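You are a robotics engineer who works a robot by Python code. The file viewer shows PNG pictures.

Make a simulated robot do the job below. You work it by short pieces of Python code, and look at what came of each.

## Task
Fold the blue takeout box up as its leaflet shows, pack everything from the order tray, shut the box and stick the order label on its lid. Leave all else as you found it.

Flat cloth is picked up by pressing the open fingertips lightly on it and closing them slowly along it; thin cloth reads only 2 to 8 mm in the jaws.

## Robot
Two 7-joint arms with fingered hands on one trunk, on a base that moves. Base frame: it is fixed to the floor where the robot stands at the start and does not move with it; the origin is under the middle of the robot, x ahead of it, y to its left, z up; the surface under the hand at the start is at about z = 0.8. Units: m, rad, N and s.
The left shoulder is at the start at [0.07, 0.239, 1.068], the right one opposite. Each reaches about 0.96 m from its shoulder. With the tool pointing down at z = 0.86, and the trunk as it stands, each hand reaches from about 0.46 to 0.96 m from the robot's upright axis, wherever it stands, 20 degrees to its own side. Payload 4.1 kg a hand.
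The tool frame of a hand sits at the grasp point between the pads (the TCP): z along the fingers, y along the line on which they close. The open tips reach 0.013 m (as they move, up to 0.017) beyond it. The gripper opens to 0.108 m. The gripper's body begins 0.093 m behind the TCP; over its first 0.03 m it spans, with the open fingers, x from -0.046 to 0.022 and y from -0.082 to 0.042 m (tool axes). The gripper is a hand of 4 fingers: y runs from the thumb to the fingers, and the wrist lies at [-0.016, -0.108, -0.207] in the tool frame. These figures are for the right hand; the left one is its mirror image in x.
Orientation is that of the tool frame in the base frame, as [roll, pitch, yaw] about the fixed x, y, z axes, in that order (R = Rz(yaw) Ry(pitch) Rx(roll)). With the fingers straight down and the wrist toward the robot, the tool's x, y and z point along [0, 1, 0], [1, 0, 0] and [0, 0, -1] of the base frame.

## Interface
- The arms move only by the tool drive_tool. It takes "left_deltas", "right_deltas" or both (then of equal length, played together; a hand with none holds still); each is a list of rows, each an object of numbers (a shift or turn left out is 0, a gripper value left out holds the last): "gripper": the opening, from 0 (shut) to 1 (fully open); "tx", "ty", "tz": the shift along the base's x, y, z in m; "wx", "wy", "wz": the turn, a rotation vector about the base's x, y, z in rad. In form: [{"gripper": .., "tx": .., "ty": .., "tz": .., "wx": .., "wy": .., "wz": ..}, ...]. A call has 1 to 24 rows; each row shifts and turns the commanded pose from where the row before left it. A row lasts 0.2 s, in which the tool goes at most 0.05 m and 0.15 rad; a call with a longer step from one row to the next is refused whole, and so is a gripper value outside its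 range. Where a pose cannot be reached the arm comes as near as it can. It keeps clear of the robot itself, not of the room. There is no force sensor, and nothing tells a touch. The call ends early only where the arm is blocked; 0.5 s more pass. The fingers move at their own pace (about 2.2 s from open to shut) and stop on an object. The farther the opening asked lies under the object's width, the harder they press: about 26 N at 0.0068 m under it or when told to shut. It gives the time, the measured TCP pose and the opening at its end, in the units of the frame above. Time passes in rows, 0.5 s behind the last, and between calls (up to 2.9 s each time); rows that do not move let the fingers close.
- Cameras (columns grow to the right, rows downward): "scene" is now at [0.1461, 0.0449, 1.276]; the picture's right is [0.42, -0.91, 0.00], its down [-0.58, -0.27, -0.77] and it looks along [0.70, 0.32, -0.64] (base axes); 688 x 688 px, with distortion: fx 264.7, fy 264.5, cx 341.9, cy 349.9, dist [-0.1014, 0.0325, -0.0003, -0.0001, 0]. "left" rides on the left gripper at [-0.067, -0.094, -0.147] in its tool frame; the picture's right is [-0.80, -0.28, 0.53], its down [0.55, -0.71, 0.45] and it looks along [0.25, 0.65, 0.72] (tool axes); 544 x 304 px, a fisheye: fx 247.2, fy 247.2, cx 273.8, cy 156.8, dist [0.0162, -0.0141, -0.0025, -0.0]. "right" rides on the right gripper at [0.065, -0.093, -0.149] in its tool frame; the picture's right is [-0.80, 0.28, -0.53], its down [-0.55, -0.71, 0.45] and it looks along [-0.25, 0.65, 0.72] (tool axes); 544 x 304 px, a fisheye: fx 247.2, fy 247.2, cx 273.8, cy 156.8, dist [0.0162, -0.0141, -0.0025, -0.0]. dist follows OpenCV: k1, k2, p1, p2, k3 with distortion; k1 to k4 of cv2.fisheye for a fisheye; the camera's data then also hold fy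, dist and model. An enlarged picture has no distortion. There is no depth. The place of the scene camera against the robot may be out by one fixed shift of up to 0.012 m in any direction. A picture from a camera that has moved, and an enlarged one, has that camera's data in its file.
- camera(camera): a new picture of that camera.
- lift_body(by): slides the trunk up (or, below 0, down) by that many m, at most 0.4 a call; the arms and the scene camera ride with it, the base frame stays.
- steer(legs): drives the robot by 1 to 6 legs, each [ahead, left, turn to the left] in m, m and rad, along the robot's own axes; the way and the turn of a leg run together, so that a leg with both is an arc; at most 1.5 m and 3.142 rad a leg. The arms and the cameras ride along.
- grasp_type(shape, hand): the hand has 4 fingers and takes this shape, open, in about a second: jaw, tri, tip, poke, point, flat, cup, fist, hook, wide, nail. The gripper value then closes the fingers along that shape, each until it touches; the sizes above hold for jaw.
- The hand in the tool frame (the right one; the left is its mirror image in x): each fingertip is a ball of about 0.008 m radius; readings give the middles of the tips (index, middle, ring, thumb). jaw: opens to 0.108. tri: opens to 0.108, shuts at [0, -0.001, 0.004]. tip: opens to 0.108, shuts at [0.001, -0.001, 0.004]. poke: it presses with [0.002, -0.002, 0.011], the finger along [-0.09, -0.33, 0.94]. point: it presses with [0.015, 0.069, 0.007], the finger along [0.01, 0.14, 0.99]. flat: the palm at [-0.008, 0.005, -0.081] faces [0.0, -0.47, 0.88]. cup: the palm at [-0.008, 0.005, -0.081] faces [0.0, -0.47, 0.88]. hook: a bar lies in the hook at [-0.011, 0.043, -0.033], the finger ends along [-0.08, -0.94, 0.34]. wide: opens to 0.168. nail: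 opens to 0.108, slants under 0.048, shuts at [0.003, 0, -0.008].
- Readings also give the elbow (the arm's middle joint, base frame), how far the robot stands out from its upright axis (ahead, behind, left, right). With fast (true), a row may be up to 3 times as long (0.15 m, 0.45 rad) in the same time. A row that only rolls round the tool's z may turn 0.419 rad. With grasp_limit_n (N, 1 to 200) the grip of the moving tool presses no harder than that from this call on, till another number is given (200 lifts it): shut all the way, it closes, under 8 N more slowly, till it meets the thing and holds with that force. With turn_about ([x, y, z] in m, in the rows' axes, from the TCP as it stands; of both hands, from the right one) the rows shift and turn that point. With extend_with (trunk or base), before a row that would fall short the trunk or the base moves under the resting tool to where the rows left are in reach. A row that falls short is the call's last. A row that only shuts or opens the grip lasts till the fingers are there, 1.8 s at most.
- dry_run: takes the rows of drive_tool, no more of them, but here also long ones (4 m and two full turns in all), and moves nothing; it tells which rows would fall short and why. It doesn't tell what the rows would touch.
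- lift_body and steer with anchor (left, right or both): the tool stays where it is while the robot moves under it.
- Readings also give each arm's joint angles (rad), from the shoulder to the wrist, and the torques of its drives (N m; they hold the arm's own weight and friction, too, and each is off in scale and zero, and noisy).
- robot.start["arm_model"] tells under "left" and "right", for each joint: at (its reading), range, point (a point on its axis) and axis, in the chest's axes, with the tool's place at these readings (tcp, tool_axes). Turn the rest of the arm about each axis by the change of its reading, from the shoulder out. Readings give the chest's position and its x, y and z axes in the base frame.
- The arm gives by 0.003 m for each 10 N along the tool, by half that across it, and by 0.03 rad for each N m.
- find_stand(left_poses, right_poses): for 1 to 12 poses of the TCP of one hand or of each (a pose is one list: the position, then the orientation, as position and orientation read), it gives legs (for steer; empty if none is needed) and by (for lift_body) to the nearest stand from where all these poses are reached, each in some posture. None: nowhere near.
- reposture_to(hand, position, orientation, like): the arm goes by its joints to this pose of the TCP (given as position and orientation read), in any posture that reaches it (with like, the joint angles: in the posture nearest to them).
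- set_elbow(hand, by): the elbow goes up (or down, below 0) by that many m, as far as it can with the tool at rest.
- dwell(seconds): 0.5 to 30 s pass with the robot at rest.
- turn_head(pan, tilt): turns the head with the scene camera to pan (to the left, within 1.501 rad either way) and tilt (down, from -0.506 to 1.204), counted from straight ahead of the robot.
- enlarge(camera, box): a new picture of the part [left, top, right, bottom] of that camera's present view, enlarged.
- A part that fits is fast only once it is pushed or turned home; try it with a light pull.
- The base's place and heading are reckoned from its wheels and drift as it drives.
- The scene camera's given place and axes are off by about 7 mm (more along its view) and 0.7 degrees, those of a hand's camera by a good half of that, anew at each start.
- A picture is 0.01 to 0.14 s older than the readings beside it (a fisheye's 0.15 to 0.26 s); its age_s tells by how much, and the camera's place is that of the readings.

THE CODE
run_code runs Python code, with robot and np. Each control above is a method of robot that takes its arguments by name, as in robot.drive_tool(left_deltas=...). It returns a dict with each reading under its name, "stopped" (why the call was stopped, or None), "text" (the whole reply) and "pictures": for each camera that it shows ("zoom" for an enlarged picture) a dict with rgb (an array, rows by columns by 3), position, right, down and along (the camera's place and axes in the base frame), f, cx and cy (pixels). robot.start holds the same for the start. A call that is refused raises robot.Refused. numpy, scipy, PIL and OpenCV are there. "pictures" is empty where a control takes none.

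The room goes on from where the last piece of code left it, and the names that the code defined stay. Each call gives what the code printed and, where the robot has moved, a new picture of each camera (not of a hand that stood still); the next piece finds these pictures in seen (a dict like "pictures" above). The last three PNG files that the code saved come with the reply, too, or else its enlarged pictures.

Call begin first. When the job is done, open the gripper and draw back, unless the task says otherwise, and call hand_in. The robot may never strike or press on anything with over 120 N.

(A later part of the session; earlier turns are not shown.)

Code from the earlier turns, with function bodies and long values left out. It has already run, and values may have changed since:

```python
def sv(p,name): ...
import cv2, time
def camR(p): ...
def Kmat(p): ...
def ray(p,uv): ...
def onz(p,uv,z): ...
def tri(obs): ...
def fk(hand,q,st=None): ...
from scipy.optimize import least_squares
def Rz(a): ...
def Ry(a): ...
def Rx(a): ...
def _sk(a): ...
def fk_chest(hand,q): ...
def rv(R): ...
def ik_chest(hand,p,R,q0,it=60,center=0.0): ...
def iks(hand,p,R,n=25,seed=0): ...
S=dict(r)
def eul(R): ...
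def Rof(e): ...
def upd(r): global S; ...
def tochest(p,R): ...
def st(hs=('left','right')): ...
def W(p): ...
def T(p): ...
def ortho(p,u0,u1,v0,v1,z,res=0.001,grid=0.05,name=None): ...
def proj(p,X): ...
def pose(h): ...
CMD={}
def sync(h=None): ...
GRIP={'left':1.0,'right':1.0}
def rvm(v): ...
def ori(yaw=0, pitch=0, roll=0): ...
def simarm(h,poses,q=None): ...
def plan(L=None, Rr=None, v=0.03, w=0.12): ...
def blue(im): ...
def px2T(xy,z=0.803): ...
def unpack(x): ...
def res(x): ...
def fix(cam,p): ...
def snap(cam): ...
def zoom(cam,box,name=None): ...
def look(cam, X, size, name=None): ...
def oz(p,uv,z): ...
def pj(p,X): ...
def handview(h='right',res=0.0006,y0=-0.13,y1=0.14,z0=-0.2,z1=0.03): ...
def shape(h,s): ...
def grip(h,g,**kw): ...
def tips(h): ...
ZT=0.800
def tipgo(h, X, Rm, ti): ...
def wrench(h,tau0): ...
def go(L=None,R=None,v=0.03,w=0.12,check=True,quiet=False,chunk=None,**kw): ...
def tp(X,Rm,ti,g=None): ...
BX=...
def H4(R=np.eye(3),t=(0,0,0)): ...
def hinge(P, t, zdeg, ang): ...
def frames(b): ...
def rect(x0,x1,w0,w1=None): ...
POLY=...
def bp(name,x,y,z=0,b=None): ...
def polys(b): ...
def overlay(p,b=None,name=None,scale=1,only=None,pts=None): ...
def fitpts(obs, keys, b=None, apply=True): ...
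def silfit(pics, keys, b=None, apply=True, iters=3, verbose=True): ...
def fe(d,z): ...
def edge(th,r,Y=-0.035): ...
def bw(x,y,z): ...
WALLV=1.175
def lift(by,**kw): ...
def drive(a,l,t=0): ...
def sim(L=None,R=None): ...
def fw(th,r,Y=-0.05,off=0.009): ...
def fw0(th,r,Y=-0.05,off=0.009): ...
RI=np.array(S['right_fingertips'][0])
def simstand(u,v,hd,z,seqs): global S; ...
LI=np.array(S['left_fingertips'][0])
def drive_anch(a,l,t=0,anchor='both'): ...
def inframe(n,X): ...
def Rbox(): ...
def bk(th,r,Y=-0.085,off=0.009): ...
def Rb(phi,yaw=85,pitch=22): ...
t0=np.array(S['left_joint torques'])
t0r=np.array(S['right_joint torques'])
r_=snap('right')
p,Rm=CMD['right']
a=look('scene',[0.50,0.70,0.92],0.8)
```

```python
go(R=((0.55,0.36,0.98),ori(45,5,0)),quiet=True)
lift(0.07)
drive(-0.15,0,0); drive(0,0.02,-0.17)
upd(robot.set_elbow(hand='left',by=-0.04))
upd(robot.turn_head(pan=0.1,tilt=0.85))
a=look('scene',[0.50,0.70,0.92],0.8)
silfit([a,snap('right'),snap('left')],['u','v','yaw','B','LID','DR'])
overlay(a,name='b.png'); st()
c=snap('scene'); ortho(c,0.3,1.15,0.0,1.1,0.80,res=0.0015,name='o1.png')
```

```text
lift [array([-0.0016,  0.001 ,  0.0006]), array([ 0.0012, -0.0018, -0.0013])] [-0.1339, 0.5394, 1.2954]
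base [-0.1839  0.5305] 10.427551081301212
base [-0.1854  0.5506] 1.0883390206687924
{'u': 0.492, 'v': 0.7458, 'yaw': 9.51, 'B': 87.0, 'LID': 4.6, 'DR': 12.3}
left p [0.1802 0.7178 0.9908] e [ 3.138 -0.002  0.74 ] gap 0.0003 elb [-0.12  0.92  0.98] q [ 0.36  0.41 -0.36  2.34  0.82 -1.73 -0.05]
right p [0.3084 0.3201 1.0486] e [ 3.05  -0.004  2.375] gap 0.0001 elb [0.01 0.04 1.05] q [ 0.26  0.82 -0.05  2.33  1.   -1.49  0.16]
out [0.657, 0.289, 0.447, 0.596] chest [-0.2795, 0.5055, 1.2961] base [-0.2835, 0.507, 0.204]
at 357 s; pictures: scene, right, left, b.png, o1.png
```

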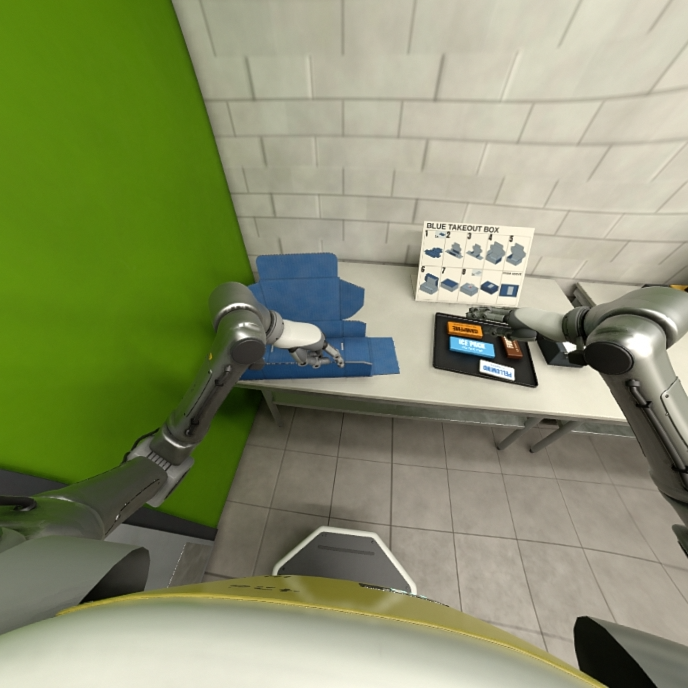

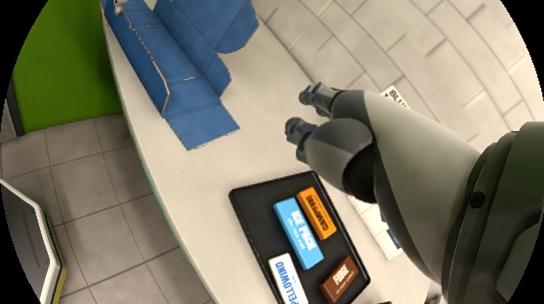

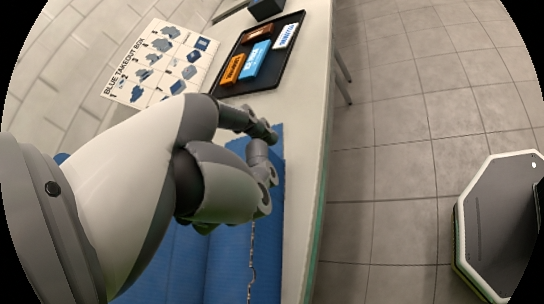

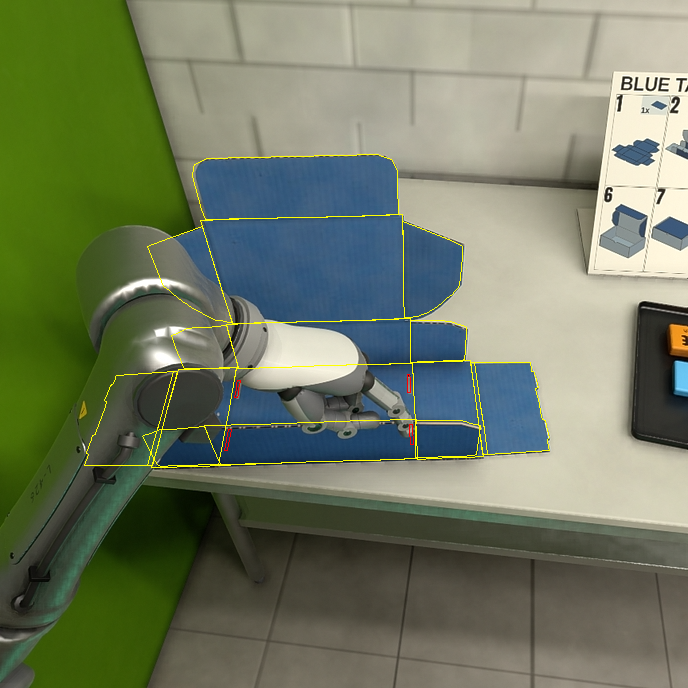

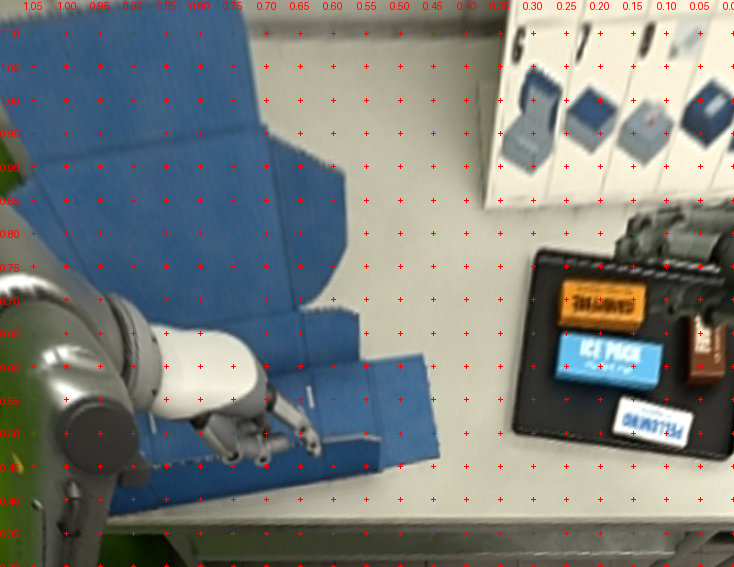

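```python
shape('left','jaw')
Rl=ori(BX['yaw'],8,0)
go(L=[(bw(-0.084,0.0,0.95),Rl,0.45)])
go(L=[(bw(-0.084,0.0,0.85),Rl)])
grip('left',0.0,grasp_limit_n=20); upd(robot.dwell(seconds=0.5))
go(L=(bw(-0.084,0.0,0.865),Rl),v=0.01,quiet=True)
Rl=ori(-1,8,0)
go(L=([0.346,0.657,0.865],Rl),v=0.012,w=0.03)
a=look('scene',[0.45,0.66,0.92],0.85)
silfit([a,snap('right'),snap('left')],['u','v','z','ry','yaw','B','LID'],b=dict(BX,u=0.43,v=0.657,yaw=1,z=0.808,ry=5))
overlay(a,name='b.png'); st()
```

```text
left at [0.4085 0.7322 0.9496] err mm [-0.7  0.2 -0.4] deg [-0.   0.1  0.3] gap 0.0484 elb [0.03 0.84 0.95]
left at [0.4081 0.733  0.8513] err mm [-1.   1.1  1.3] deg [-0.   0.1  0.2] gap 0.0484 elb [-0.02  0.85  0.93]
left at [0.3452 0.6571 0.8658] err mm [-0.8  0.1  0.8] deg [-0.1  0.1  0. ] gap 0.0 elb [-0.05  0.86  0.93]
{'u': 0.4225, 'v': 0.6565, 'z': 0.8094, 'ry': 7.67, 'yaw': 1.0, 'B': 82.0, 'LID': 7.5}
left p [0.2184 0.7094 0.8658] e [3.003 0.002 1.739] gap 0.0 elb [-0.2   0.83  0.93] q [ 0.13  0.23 -0.7   2.04 -0.27 -1.39  0.75]
right p [0.3084 0.3199 1.0486] e [ 3.05  -0.004  2.375] gap 0.0001 elb [0.   0.04 1.05] q [ 0.26  0.82 -0.05  2.33  1.   -1.49  0.16]
out [0.657, 0.289, 0.377, 0.597] chest [-0.2808, 0.5048, 1.2949] base [-0.2835, 0.507, 0.204]
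at 370 s; pictures: scene, left, b.png
```

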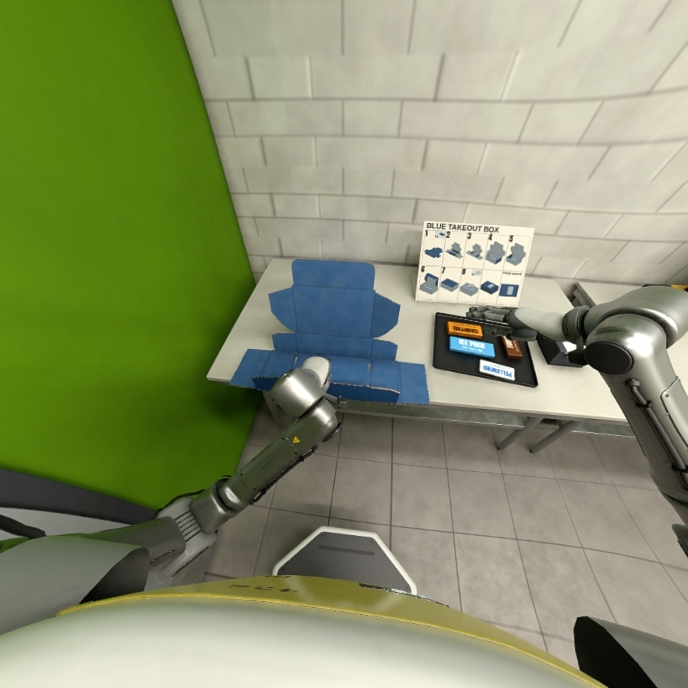

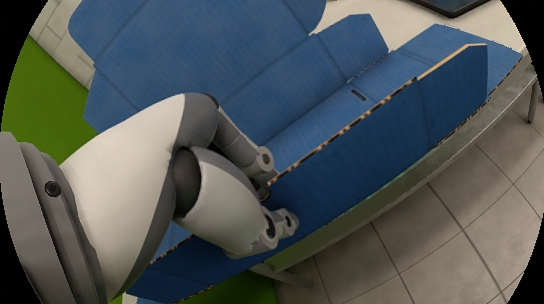

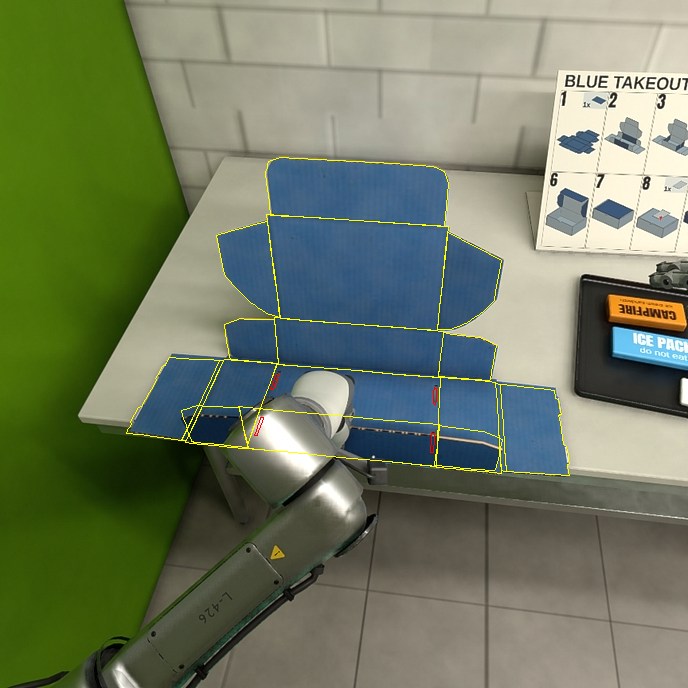

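```python
go(L=([0.349,0.657,0.851],Rl),v=0.007,quiet=True)
grip('left',0.4,grasp_limit_n=200)
go(L=[([0.345,0.657,0.95],Rl),([0.36,0.86,0.97],ori(-45,5,0))])
shape('left','point'); shape('right','point'); LI=np.array(S['left_fingertips'][0]); RI=np.array(S['right_fingertips'][0]); print(LI,RI)
a=look('scene',[0.45,0.66,0.92],0.8)
BX.update(z=0.801,ry=0,rx=0)
silfit([a,snap('right'),snap('left')],['u','v','yaw','B','LID','DR','DL'],b=dict(BX,u=0.43,B=89,LID=2))
overlay(a,name='b.png'); sv(a,'a.png')
```

```text
Traceback (most recent call last):
  File "code60", line 4, in <module>
    go(L=[([0.345,0.657,0.95],Rl),([0.36,0.86,0.97],ori(-45,5,0))])
    ~~^^^^^^^^^^^^^^^^^^^^^^^^^^^^^^^^^^^^^^^^^^^^^^^^^^^^^^^^^^^^^
  File "code23", line 26, in go
    raise Exception('left elbow near wall %s'%T(S['left_elbow']))
Exception: left elbow near wall [-0.0292  1.0781  1.0591]
at 376 s; pictures: scene, left
```

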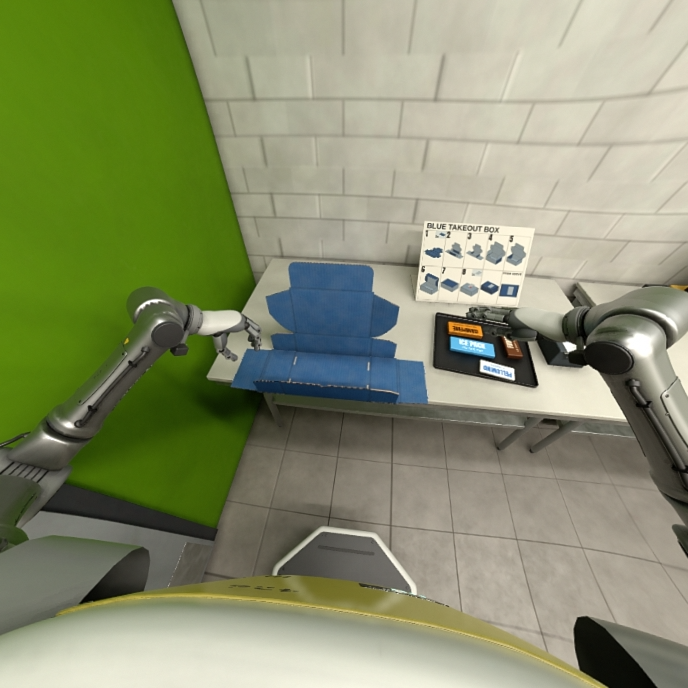

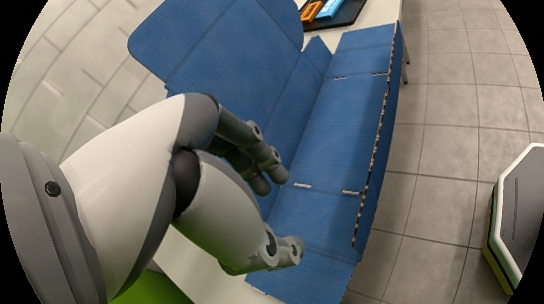

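```python
print(S['stands out'],S['left_joint torques'])
upd(robot.set_elbow(hand='left',by=-0.09)); st(['left'])
drive(0,-0.045,0)
def go(L=None,R=None,v=0.03,w=0.12,check=True,quiet=False,chunk=None,**kw):
    out=plan(L,R,v,w)
    if check:
        for k,x in out.items():
            q,wr=simarm(k,[(a,b) for a,b,_ in x])
            if wr['err']>0.004 or wr['maxv']>WALLV-0.085 or wr['minz']<ZT+0.065:
                raise Exception('check failed %s %s q=%s'%(k,wr,q.round(2)))
    n=len(next(iter(out.values()))); a=0
    while a<n:
        ch=chunk or ((3 if T(S['left_elbow'])[1]>0.93 and (v>0.015 or w>0.07) else 6) if 'left' in out else 24)
        args={}; new={}
        for k,x in out.items():
            rows=[]; cp,cR=CMD[k]
            for p,Rm,g in x[a:a+ch]:
                dp=W(p-cp); dr=W(rv(Rm@cR.T))
                row=dict(tx=float(dp[0]),ty=float(dp[1]),tz=float(dp[2]),wx=float(dr[0]),wy=float(dr[1]),wz=float(dr[2]))
                if g is not None: row['gripper']=float(g); GRIP[k]=g
                rows.append(row); cp,cR=p,Rm
            args[k+'_deltas']=rows; new[k]=(cp,cR)
        r=upd(robot.drive_tool(**args,**kw)); CMD.update(new); a+=ch
        short=[l for l in r['text'].split('\n') if 'short' in l or 'block' in l]
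        if r.get('stopped') or short:
            print('!!',short); [sync(k) for k in out]; raise Exception('stopped: '+str(r.get('stopped')))
        if 'left' in out and T(S['left_elbow'])[1]>1.01:
            upd(robot.set_elbow(hand='left',by=-0.05)); print('elbow tucked',T(S['left_elbow']).round(2))
            if T(S['left_elbow'])[1]>WALLV-0.125: raise Exception('left elbow near wall %s'%T(S['left_elbow']))
    if not quiet:
        for k in out:
            p,Rm=pose(k); print(k,'at',p,'err mm',((p-CMD[k][0])*1000).round(1),'deg',np.degrees(rv(Rm@CMD[k][1].T)).round(1),'gap',S[k+'_finger_gap'],'elb',T(S[k+'_elbow']).round(2))
    return r
shape('left','point'); shape('right','point'); LI=np.array(S['left_fingertips'][0]); RI=np.array(S['right_fingertips'][0]); print(LI,RI)
a=look('scene',[0.45,0.66,0.92],0.75)
BX.update(z=0.801,ry=0,rx=0)
silfit([a,snap('right'),snap('left')],['u','v','yaw','B','LID','DR','DL'],b=dict(BX,u=0.43,B=89,LID=2))
overlay(a,name='b.png')
```

```text
[0.657, 0.289, 0.609, 0.596] [16.12, 14.58, 8.66, 3.54, -0.96, 0.42, 0.19]
left p [0.1946 0.9113 0.9705] e [ 3.052 -0.003  0.974] gap 0.0428 elb [-0.18  0.94  0.97] q [ 0.23  0.44  0.12  2.15  0.93 -1.68 -0.36]
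out [0.657, 0.289, 0.474, 0.596] chest [-0.2803, 0.5054, 1.296] base [-0.2835, 0.507, 0.204]
base [-0.184   0.5038] 1.2029305796949572
[-0.0151  0.0682 -0.0001] [ 0.0149  0.069  -0.0015]
{'u': 0.4332, 'v': 0.659, 'yaw': 1.87, 'B': 95.3, 'LID': -11.8, 'DR': 0.5, 'DL': 76.1}
at 381 s; pictures: scene, right, left, b.png
```

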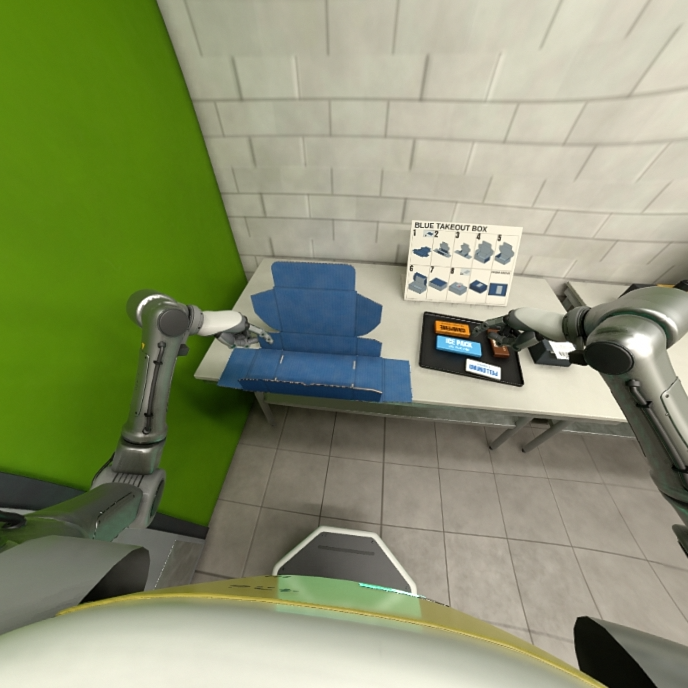

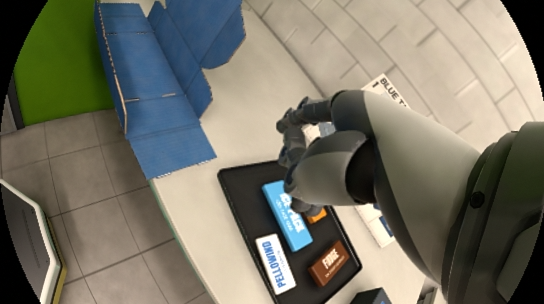

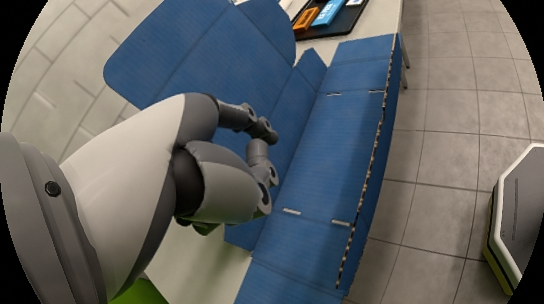

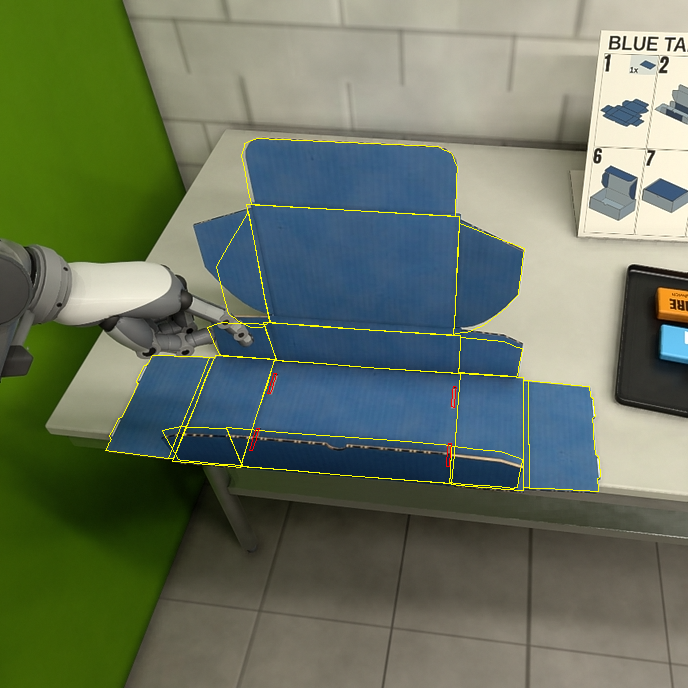

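```python
from matplotlib.path import Path as _P
```

```text
Traceback (most recent call last):
  File "code62", line 2, in <module>
    from matplotlib.path import Path as _P
ModuleNotFoundError: No module named 'matplotlib'
at 381 s; pictures: none, as the robot has not moved
```

```python
from scipy.ndimage import map_coordinates
def inpoly(pts,poly):
    x,y=pts[:,0],pts[:,1]; c=np.zeros(len(pts),bool)
    for i in range(len(poly)):
        x0,y0=poly[i];x1,y1=poly[i-1]
        c^=((y0>y)!=(y1>y))&(x<(x1-x0)*(y-y0)/(y1-y0+1e-12)+x0)
    return c
SAMP={}
for k,v in POLY.items():
    ar=np.sum(v[:,0]*np.roll(v[:,1],-1)-v[:,1]*np.roll(v[:,0],-1)); L=[]
    for i in range(len(v)):
        p0,p1=v[i],v[(i+1)%len(v)]; d=p1-p0; ln=np.linalg.norm(d)
        if ln<0.012 or k in('TL','TR'): continue
        nrm=np.array([d[1],-d[0]])/ln*np.sign(ar); n=max(1,int(ln/0.009))
        for t_ in (np.arange(n)+0.5)/n:
            q=p0+d*t_
            if k=='F' and q[0]>0.08 and abs(q[1])<0.014: continue
            L.append(np.r_[q,nrm])
    if L: SAMP[k]=np.array(L)
def visible(fr,X,o,skip):
    vis=np.ones(len(X),bool)
    for k,v in POLY.items():
        if k==skip: continue
        Mi=np.linalg.inv(fr[k]); Xl=X@Mi[:3,:3].T+Mi[:3,3]; ol=Mi[:3,:3]@o+Mi[:3,3]
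        t_=ol[2]/(ol[2]-Xl[:,2]+1e-12); hit=ol+(Xl-ol)*t_[:,None]
        vis&=~((t_>0)&((1-t_)*np.linalg.norm(Xl-ol,axis=1)>0.003)&inpoly(hit[:,:2],v))
    return vis
def edgefit(pics,keys,b=None,apply=True,rng=(0.012,0.007,0.004,0.003),verbose=True):
    b=dict(b or BX); sc=np.array([0.01 if k in 'uvz' else 6. for k in keys]); b00=dict(b)
    F_=[]
    for p in pics:
        im=cv2.GaussianBlur(p['rgb'].astype(np.float32),(0,0),0.7); F_.append((blue(im),np.log(im.sum(-1)+15)))
    for rg in rng:
        fr=frames(b); M=[]
        for p,(bl,lu) in zip(pics,F_):
            o=T(p['position']); H,Wd=bl.shape
            for k,s in SAMP.items():
                Fk=fr[k]; ol=np.linalg.inv(Fk)@np.r_[o,1]; zz=0.001*np.sign(ol[2])
                loc=np.c_[s[:,:2],np.full(len(s),zz)]; X=loc@Fk[:3,:3].T+Fk[:3,3]
                Xi=(loc-np.c_[s[:,2:],np.zeros(len(s))]*0.003)@Fk[:3,:3].T+Fk[:3,3]
                Xt=(loc+np.c_[-s[:,3],s[:,2],np.zeros(len(s))]*0.002)@Fk[:3,:3].T+Fk[:3,3]
                dist=np.linalg.norm(X-o,axis=1)
                ok=visible(fr,X,o,k)&visible(fr,Xi,o,k)&(((W(X)-p['position'])@p['along'])>0.3*dist)&(abs(ol[2])/dist>0.06)
                if not ok.any(): continue
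                uv=pj(p,X);ui=pj(p,Xi);ut=pj(p,Xt)-uv; ut/=np.linalg.norm(ut,axis=1)[:,None]+1e-9
                nn=np.c_[ut[:,1],-ut[:,0]]; nn*=np.sign(((uv-ui)*nn).sum(1))[:,None]
                for i in np.where(ok)[0]:
                    ppm=p['f']/dist[i]; R_=max(3,rg*ppm); ts=np.arange(-R_-2,R_+2.01,0.5); P=uv[i]+ts[:,None]*nn[i]
                    if P.min()<2 or P[:,0].max()>Wd-3 or P[:,1].max()>H-3: continue
                    B1=map_coordinates(bl,[P[:,1],P[:,0]],order=1); L1=map_coordinates(lu,[P[:,1],P[:,0]],order=1)
                    g=np.maximum(B1[:-4]-B1[4:],0)/0.12+0.5*np.abs(L1[:-4]-L1[4:])/0.3; g*=(B1[:-4]>0.09)
                    tt=ts[2:-2]; j=np.argmax(np.minimum(g,1.5+0.1*g)*np.exp(-0.5*(tt/(R_*1.0))**2))
                    while 0<j<len(g)-1 and max(g[j-1],g[j+1])>g[j]: j+=1 if g[j+1]>g[j-1] else -1
                    if g[j]<0.45: continue
                    M.append((id(p),k,loc[i],uv[i]+tt[j]*nn[i],nn[i],ppm))
        G={}
        for m in M: G.setdefault((m[0],m[1]),[]).append(m)
        G={k:[np.array([m[j] for m in v]) for j in (2,3,4,5)] for k,v in G.items()}; pd={id(p):p for p in pics}
        def f(x):
            bb=dict(b); bb.update({k:b[k]+x[i]*sc[i] for i,k in enumerate(keys)}); fr=frames(bb); out=[]
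            for (pi,k),(loc,tg,nn,ppm) in G.items():
                out.append(((pj(pd[pi],loc@fr[k][:3,:3].T+fr[k][:3,3])-tg)*nn).sum(1)/ppm/(rg/3))
            return np.r_[np.concatenate(out),0.3*x]
        s=least_squares(f,np.zeros(len(keys)),loss='cauchy',diff_step=None,max_nfev=15)
        b.update({k:b[k]+s.x[i]*sc[i] for i,k in enumerate(keys)})
    bb={k:round(float(b[k]),4 if k in 'uvz' else 1) for k in keys}
    if verbose: print(bb,'n',len(M),'inl',int((np.abs(s.fun)<1.5).sum()))
    if apply: BX.update(b); BX.update(bb)
    return bb
def views(X=None,size=0.7,cams=('left','right')):
    X=X if X is not None else [BX['u'],BX['v'],0.9]
    return [look('scene',X,size)]+[snap(c) for c in cams]
V=views(); t=time.time()
edgefit(V,['u','v','yaw','F','B','LID','DR','DL','TK','BR','BL','FR','FL'],b=dict(BX,F=85,B=87,LID=2,DL=0,DR=3)); print(time.time()-t)
overlay(V[0],name='a.png'); overlay(V[1],name='b.png',scale=1.5)
```

```text
{'u': 0.4326, 'v': 0.6593, 'yaw': 1.9, 'F': 82.6, 'B': 84.9, 'LID': 0.9, 'DR': 9.5, 'DL': -0.3, 'TK': 3.8, 'BR': 0.5, 'BL': -1.0, 'FR': 0.0, 'FL': 0.2} n 913 inl 647
5.412215948104858
at 381 s; pictures: a.png, b.png
```

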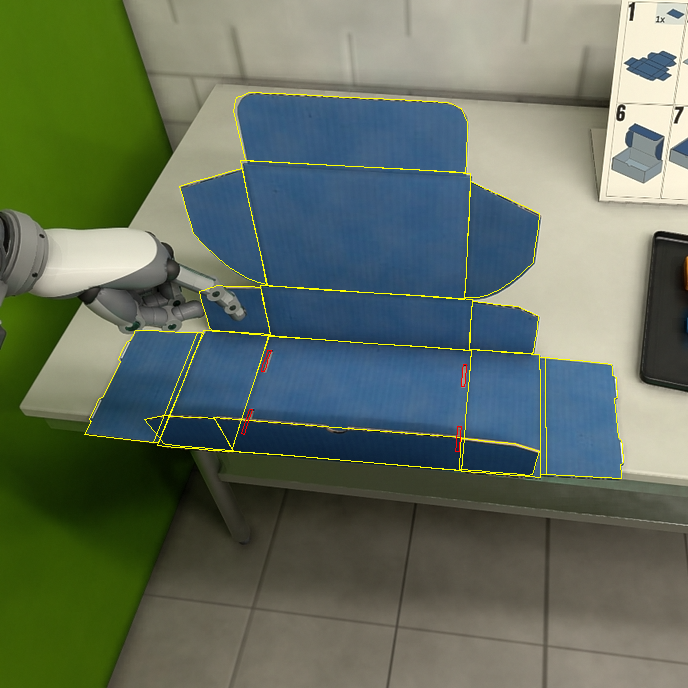

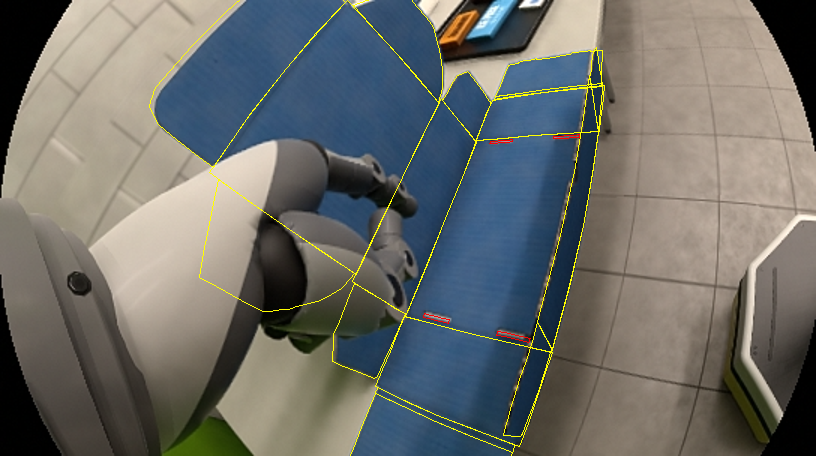

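```python
upd(robot.dwell(seconds=20))
V=views()
edgefit(V,['u','v','yaw','F','B','LID','DR','DL','TK'],rng=(0.005,0.003))
```

```text
{'u': 0.4327, 'v': 0.6593, 'yaw': 1.8, 'F': 82.6, 'B': 85.0, 'LID': 0.9, 'DR': 9.4, 'DL': -0.7, 'TK': 3.5} n 924 inl 672
at 401 s; pictures: scene, 523_zoom.png
```

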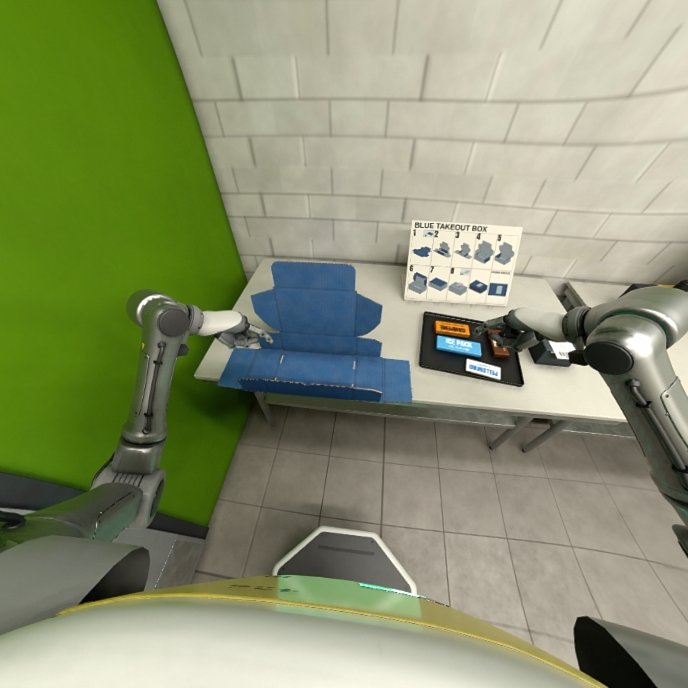

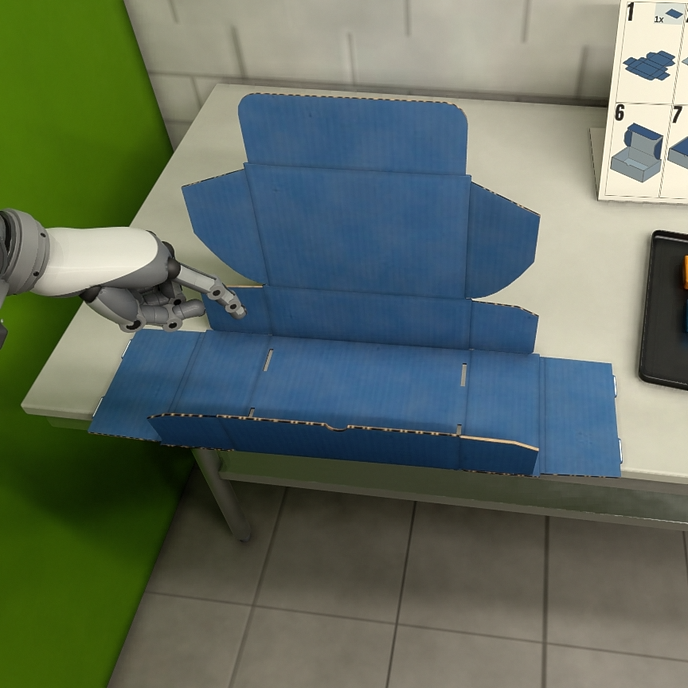

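```python
def hold(h,X,Y,yaw,pitch=0,z=0.801,pre=0.93):
    ti=LI if h=='left' else RI; Rm=Rbox()@ori(yaw,pitch,0); k='L' if h=='left' else 'R'
    go(**{k:[tp(bw(X,Y,pre),Rm,ti),tp(bw(X,Y,0.83),Rm,ti)]},quiet=True)
    T0[h]=np.array(S[h+'_joint torques'])
    go(**{k:tp(bw(X,Y,z),Rm,ti)},v=0.012,quiet=True); print('hold',h,inframe('base',tips(h)[0])[0],wrench(h,T0[h]),T(S[h+'_elbow']).round(2))
T0={}
hold('left',0.02,-0.01,-70,0,z=0.80)
Rr=Rbox()@ori(10,25,0)
def fw(th,r,Y=-0.05,off=0.009): return bp('F',r,-Y,-off,b=dict(BX,F=th))
go(R=[tp([0.33,0.45,0.97],ori(25,15,0),RI),tp(fw(65,0.066,-0.07)+[-0.01,0,0.07],Rr,RI),tp(fw(65,0.066,-0.07),Rr,RI)])
T0['right']=np.array(S['right_joint torques'])
for th in (85,100,112,122,130):
    go(R=tp(fw(th,0.066,-0.07),Rr,RI),v=0.008,quiet=True); print(th,wrench('right',T0['right']),wrench('left',T0['left']))
V=views(); edgefit(V,['u','v','yaw','F'],b=dict(BX,F=127)); overlay(V[1],name='a.png',scale=1.5)
go(R=[tp(fw(th,0.066,-0.07),Rr,RI) for th in (115,100,85,70)],v=0.012,quiet=True)
V=views(); edgefit(V,['u','v','yaw','F','B'],b=dict(BX,F=92)); overlay(V[0],name='b.png')
```

```text
hold left [ 0.02   -0.008   0.0063] [-2.0431  3.063  15.5666] [0.07 0.86 0.98]
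right at [0.2585 0.5613 0.8287] err mm [1.1 3.  2.2] deg [-0.   0.  -0.2] gap 0.0001 elb [-0.09  0.23  0.91]
85 [-1.8289  0.2006 -0.1616] [-1.4986 -3.1047 14.4258]
100 [-1.4875  0.5322 -2.6713] [-0.8126 -1.8732 13.5045]
112 [-6.0312 -0.1204  0.0977] [-1.1747 -2.9111 13.1045]
122 [-8.3228 -1.3116  1.8239] [-0.6526 -3.1866 13.4293]
130 [-10.7117  -1.5342   3.0685] [-0.5941 -3.0757 13.5009]
{'u': 0.4319, 'v': 0.6594, 'yaw': 1.8, 'F': 130.7} n 667 inl 433
{'u': 0.4318, 'v': 0.6594, 'yaw': 1.8, 'F': 93.7, 'B': 84.9} n 532 inl 340
at 417 s; pictures: scene, right, left, a.png, b.png
```

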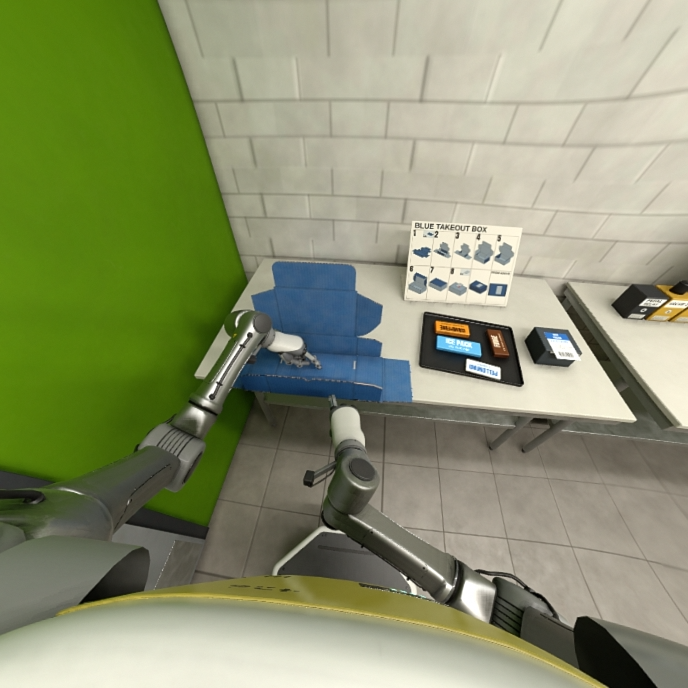

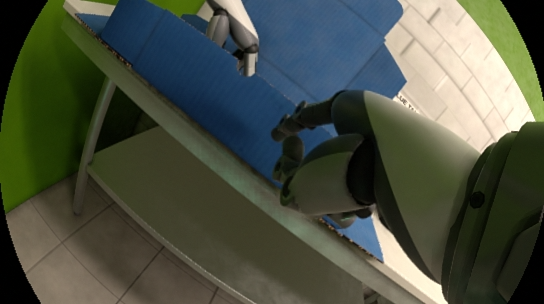

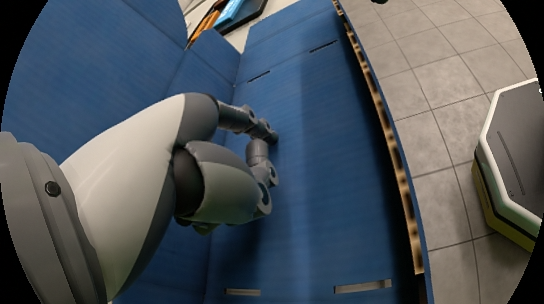

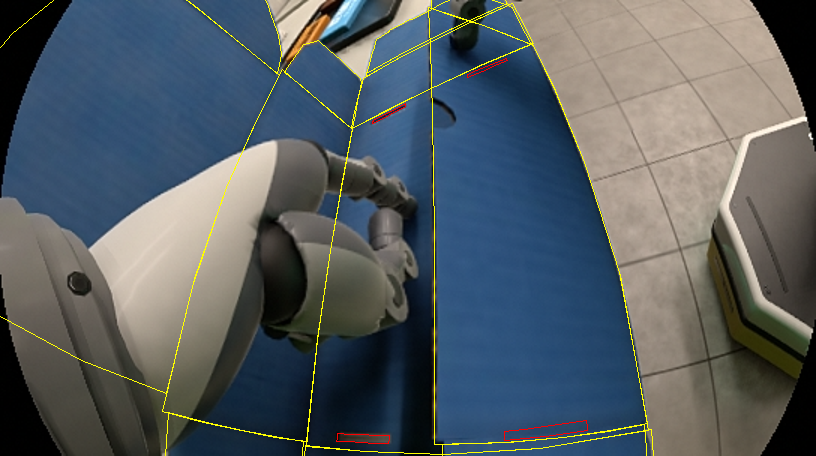

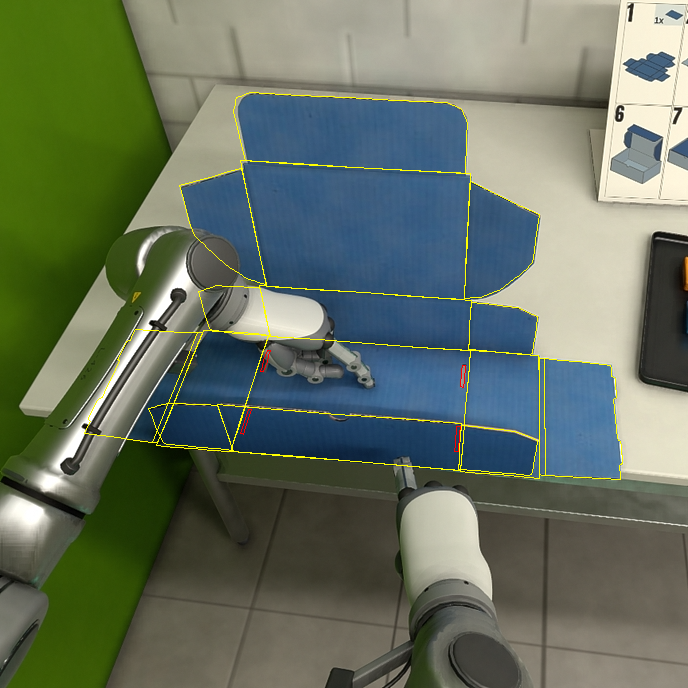

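```python
def earpt(n,e,s=0.058,h=0.04,off=0.009,wall=90):
    sg=1 if n in('FL','BR') else -1
    return bp(n,s,sg*h,-off,b=dict(BX,**{n:e,n[0]:wall}))
def Re(yaw,pitch=15,roll=0): return Rbox()@ori(yaw,pitch,roll)
go(R=[tp(earpt('FR',-15)+[-0.01,0,0.015],Re(15),RI),tp(earpt('FR',-12),Re(15),RI)],quiet=True)
T0['right']=np.array(S['right_joint torques'])
for e,yw in ((5,18),(25,25),(45,35),(65,45),(85,55)):
    go(R=tp(earpt('FR',e),Re(yw),RI),v=0.008,w=0.07,quiet=True); print(e,wrench('right',T0['right']),wrench('left',T0['left']))
V=views(); edgefit(V,['u','v','yaw','F','FR'],b=dict(BX,FR=83)); overlay(V[0],name='b.png'); overlay(V[2],name='a.png',scale=1.5)
```

```text
5 [ 1.4446  0.9778 -2.5564] [-1.0913 -2.5884 13.8329]
25 [-3.5899 -0.1215  0.2668] [-1.1735 -1.7489 14.3356]
45 [-3.156   0.3441 -1.4217] [-0.9346 -1.9209 14.5262]
65 [-4.8374  0.6402 -1.6616] [-0.3019 -1.6146 14.4193]
85 [-3.3696  4.8353 -7.4303] [-0.4651 -1.3755 14.1388]
{'u': 0.4327, 'v': 0.6596, 'yaw': 2.1, 'F': 91.1, 'FR': 86.9} n 564 inl 391
at 425 s; pictures: scene, right, left, b.png, a.png
```

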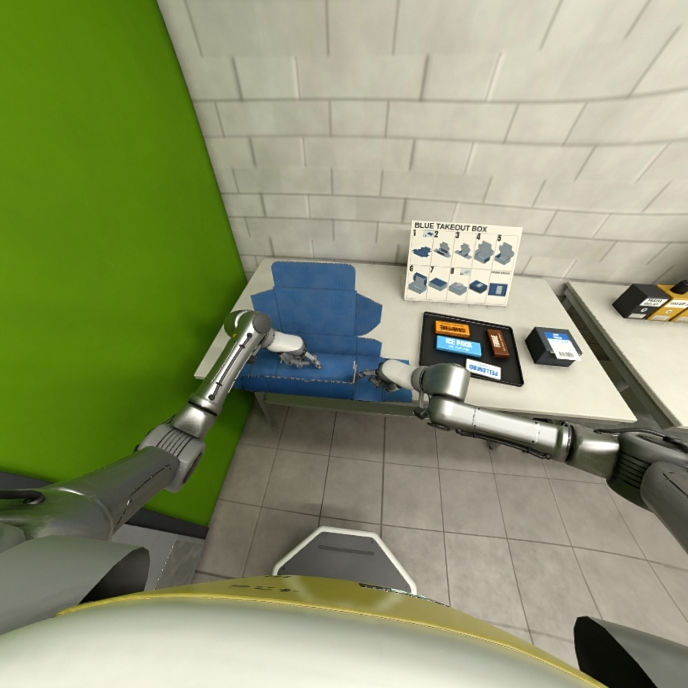

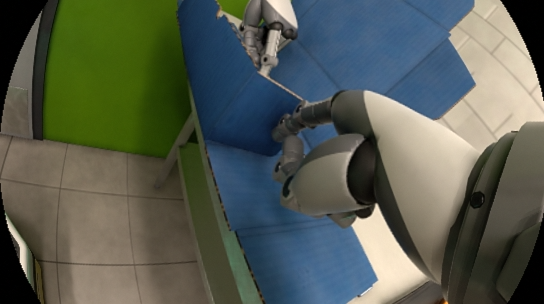

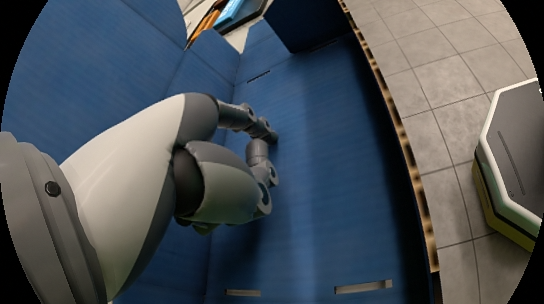

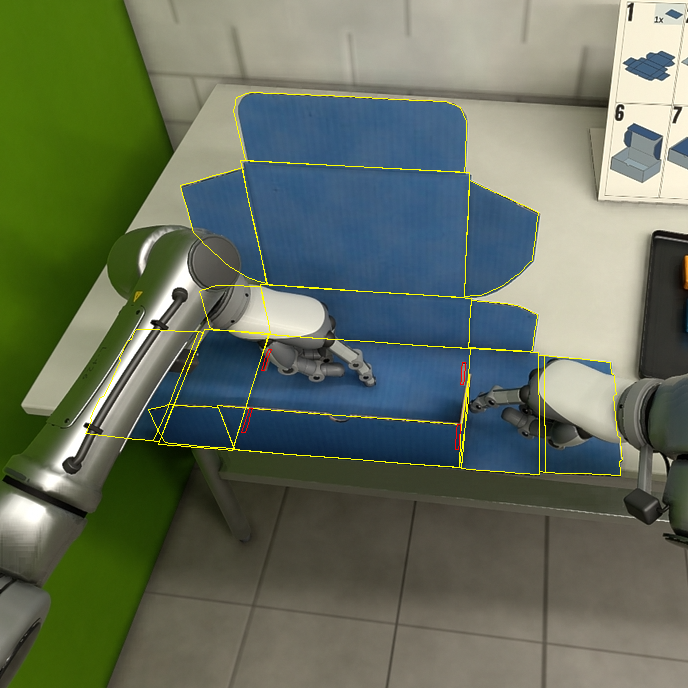

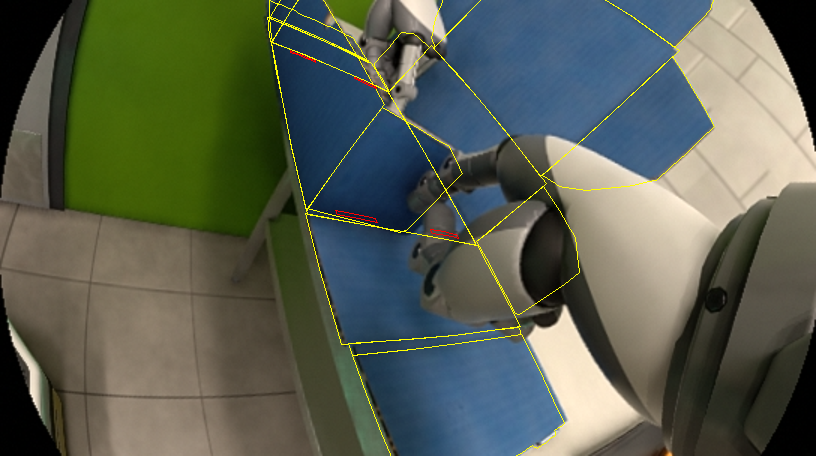

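```python
for e,yw in ((100,62),(110,68),(119,72)):
    go(R=tp(earpt('FR',e),Re(yw),RI),v=0.008,w=0.07,quiet=True); print(e,wrench('right',T0['right']),wrench('left',T0['left']))
V=views(); edgefit(V,['u','v','yaw','F','FR'],b=dict(BX,FR=118))
go(R=[tp(earpt('FR',e),Re(yw),RI) for e,yw in ((105,70),(90,66),(75,62),(60,60))],v=0.012,quiet=True)
V=views(); edgefit(V,['u','v','yaw','F','FR'],b=dict(BX,FR=84)); overlay(V[0],name='b.png'); overlay(V[1],name='a.png',scale=1.5)
```

```text
100 [-6.7799  4.6197 -7.7988] [-0.8424 -1.6953 14.1447]
110 [ -6.6302   8.007  -11.6929] [-0.6435 -1.9741 14.1545]
119 [ -7.7882   7.6577 -12.7024] [-0.45   -2.1685 14.2568]
{'u': 0.4327, 'v': 0.6596, 'yaw': 1.9, 'F': 89.1, 'FR': 121.6} n 696 inl 481
{'u': 0.4329, 'v': 0.6595, 'yaw': 1.8, 'F': 87.8, 'FR': 79.3} n 649 inl 423
at 430 s; pictures: scene, right, left, b.png, a.png
```

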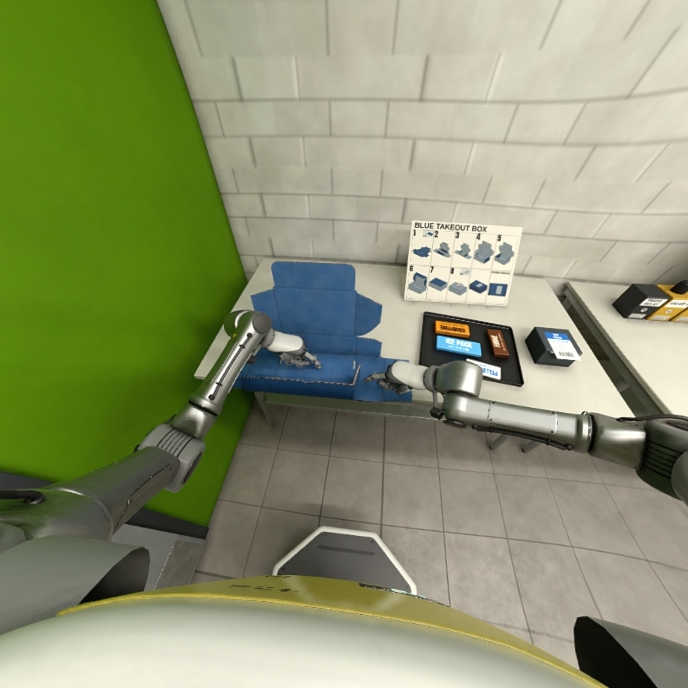

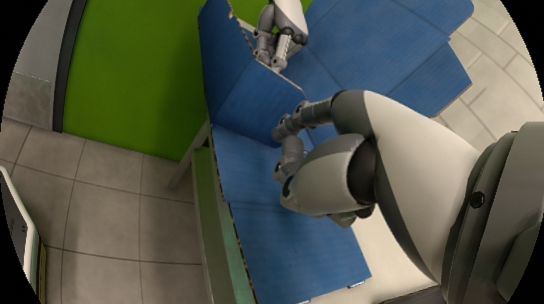

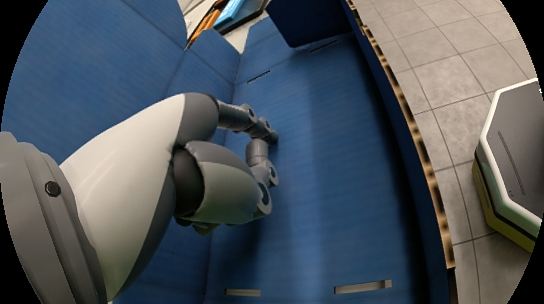

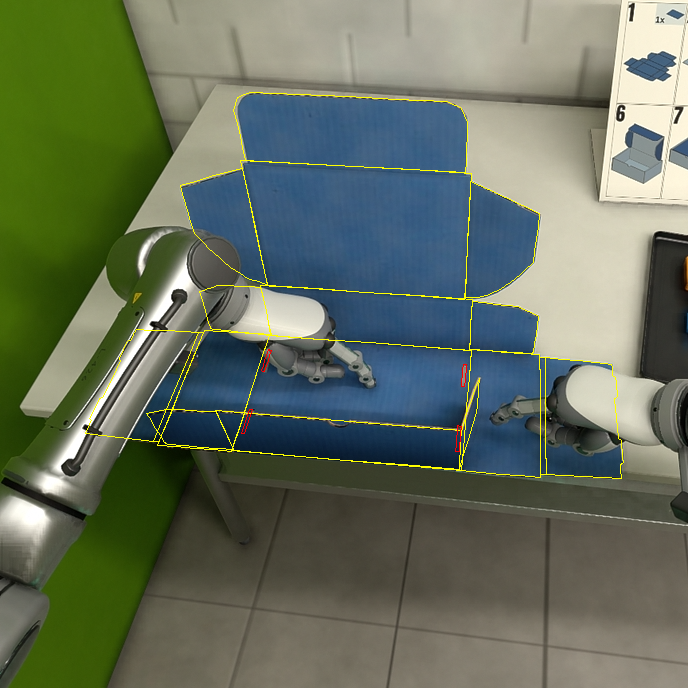

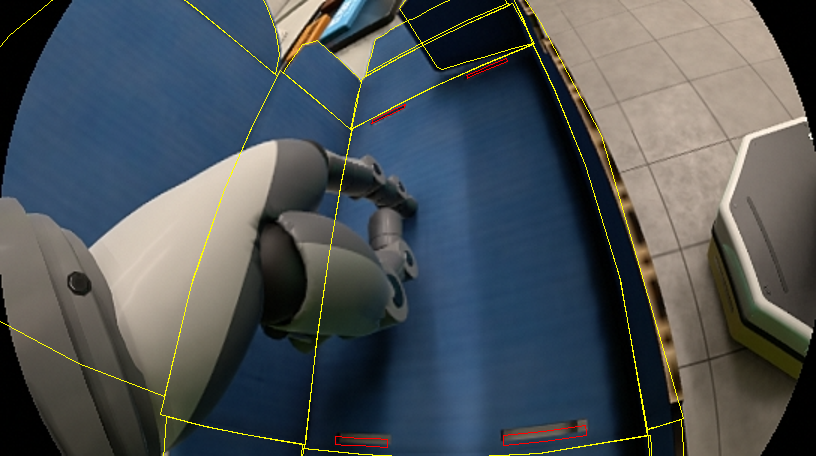

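```python
def earb(n,e,s=0.062,h=0.04,off=0.009): return earpt(n,e,s,h,off,wall=87)
go(R=[tp(bw(-0.03,-0.25,0.86),Re(70,10),RI),tp(bw(0.108,-0.25,0.85),Re(85,10),RI),tp(earb('BR',-12),Re(85,10),RI)],quiet=True)
sv(snap('right'),'c.png')
T0['right']=np.array(S['right_joint torques'])
for e,yw in ((5,85),(25,85),(45,83),(65,80),(85,76)):
    go(R=tp(earb('BR',e),Re(yw,10),RI),v=0.008,w=0.07,quiet=True); print(e,wrench('right',T0['right']),wrench('left',T0['left']))
V=views(); edgefit(V,['u','v','yaw','B','BR'],b=dict(BX,BR=85,B=89)); overlay(V[0],name='b.png'); overlay(V[2],name='a.png',scale=1.5)
```

```text
5 [ 0.9578 -1.0648  1.5121] [-0.603  -3.3169 13.5594]
25 [ 2.9019 -1.8878  1.3002] [-0.3362 -3.0357 13.7879]
45 [ 2.7086 -3.638   2.5464] [-0.0686 -2.7194 13.2107]
65 [ 2.9403 -4.2974  3.0991] [-0.5947 -1.9768 13.6476]
85 [ 2.6618 -4.2225  2.7732] [-0.5258 -1.7409 13.5661]
{'u': 0.4332, 'v': 0.6595, 'yaw': 1.9, 'B': 90.7, 'BR': 86.5} n 687 inl 468
at 440 s; pictures: scene, right, c.png, b.png, a.png
```

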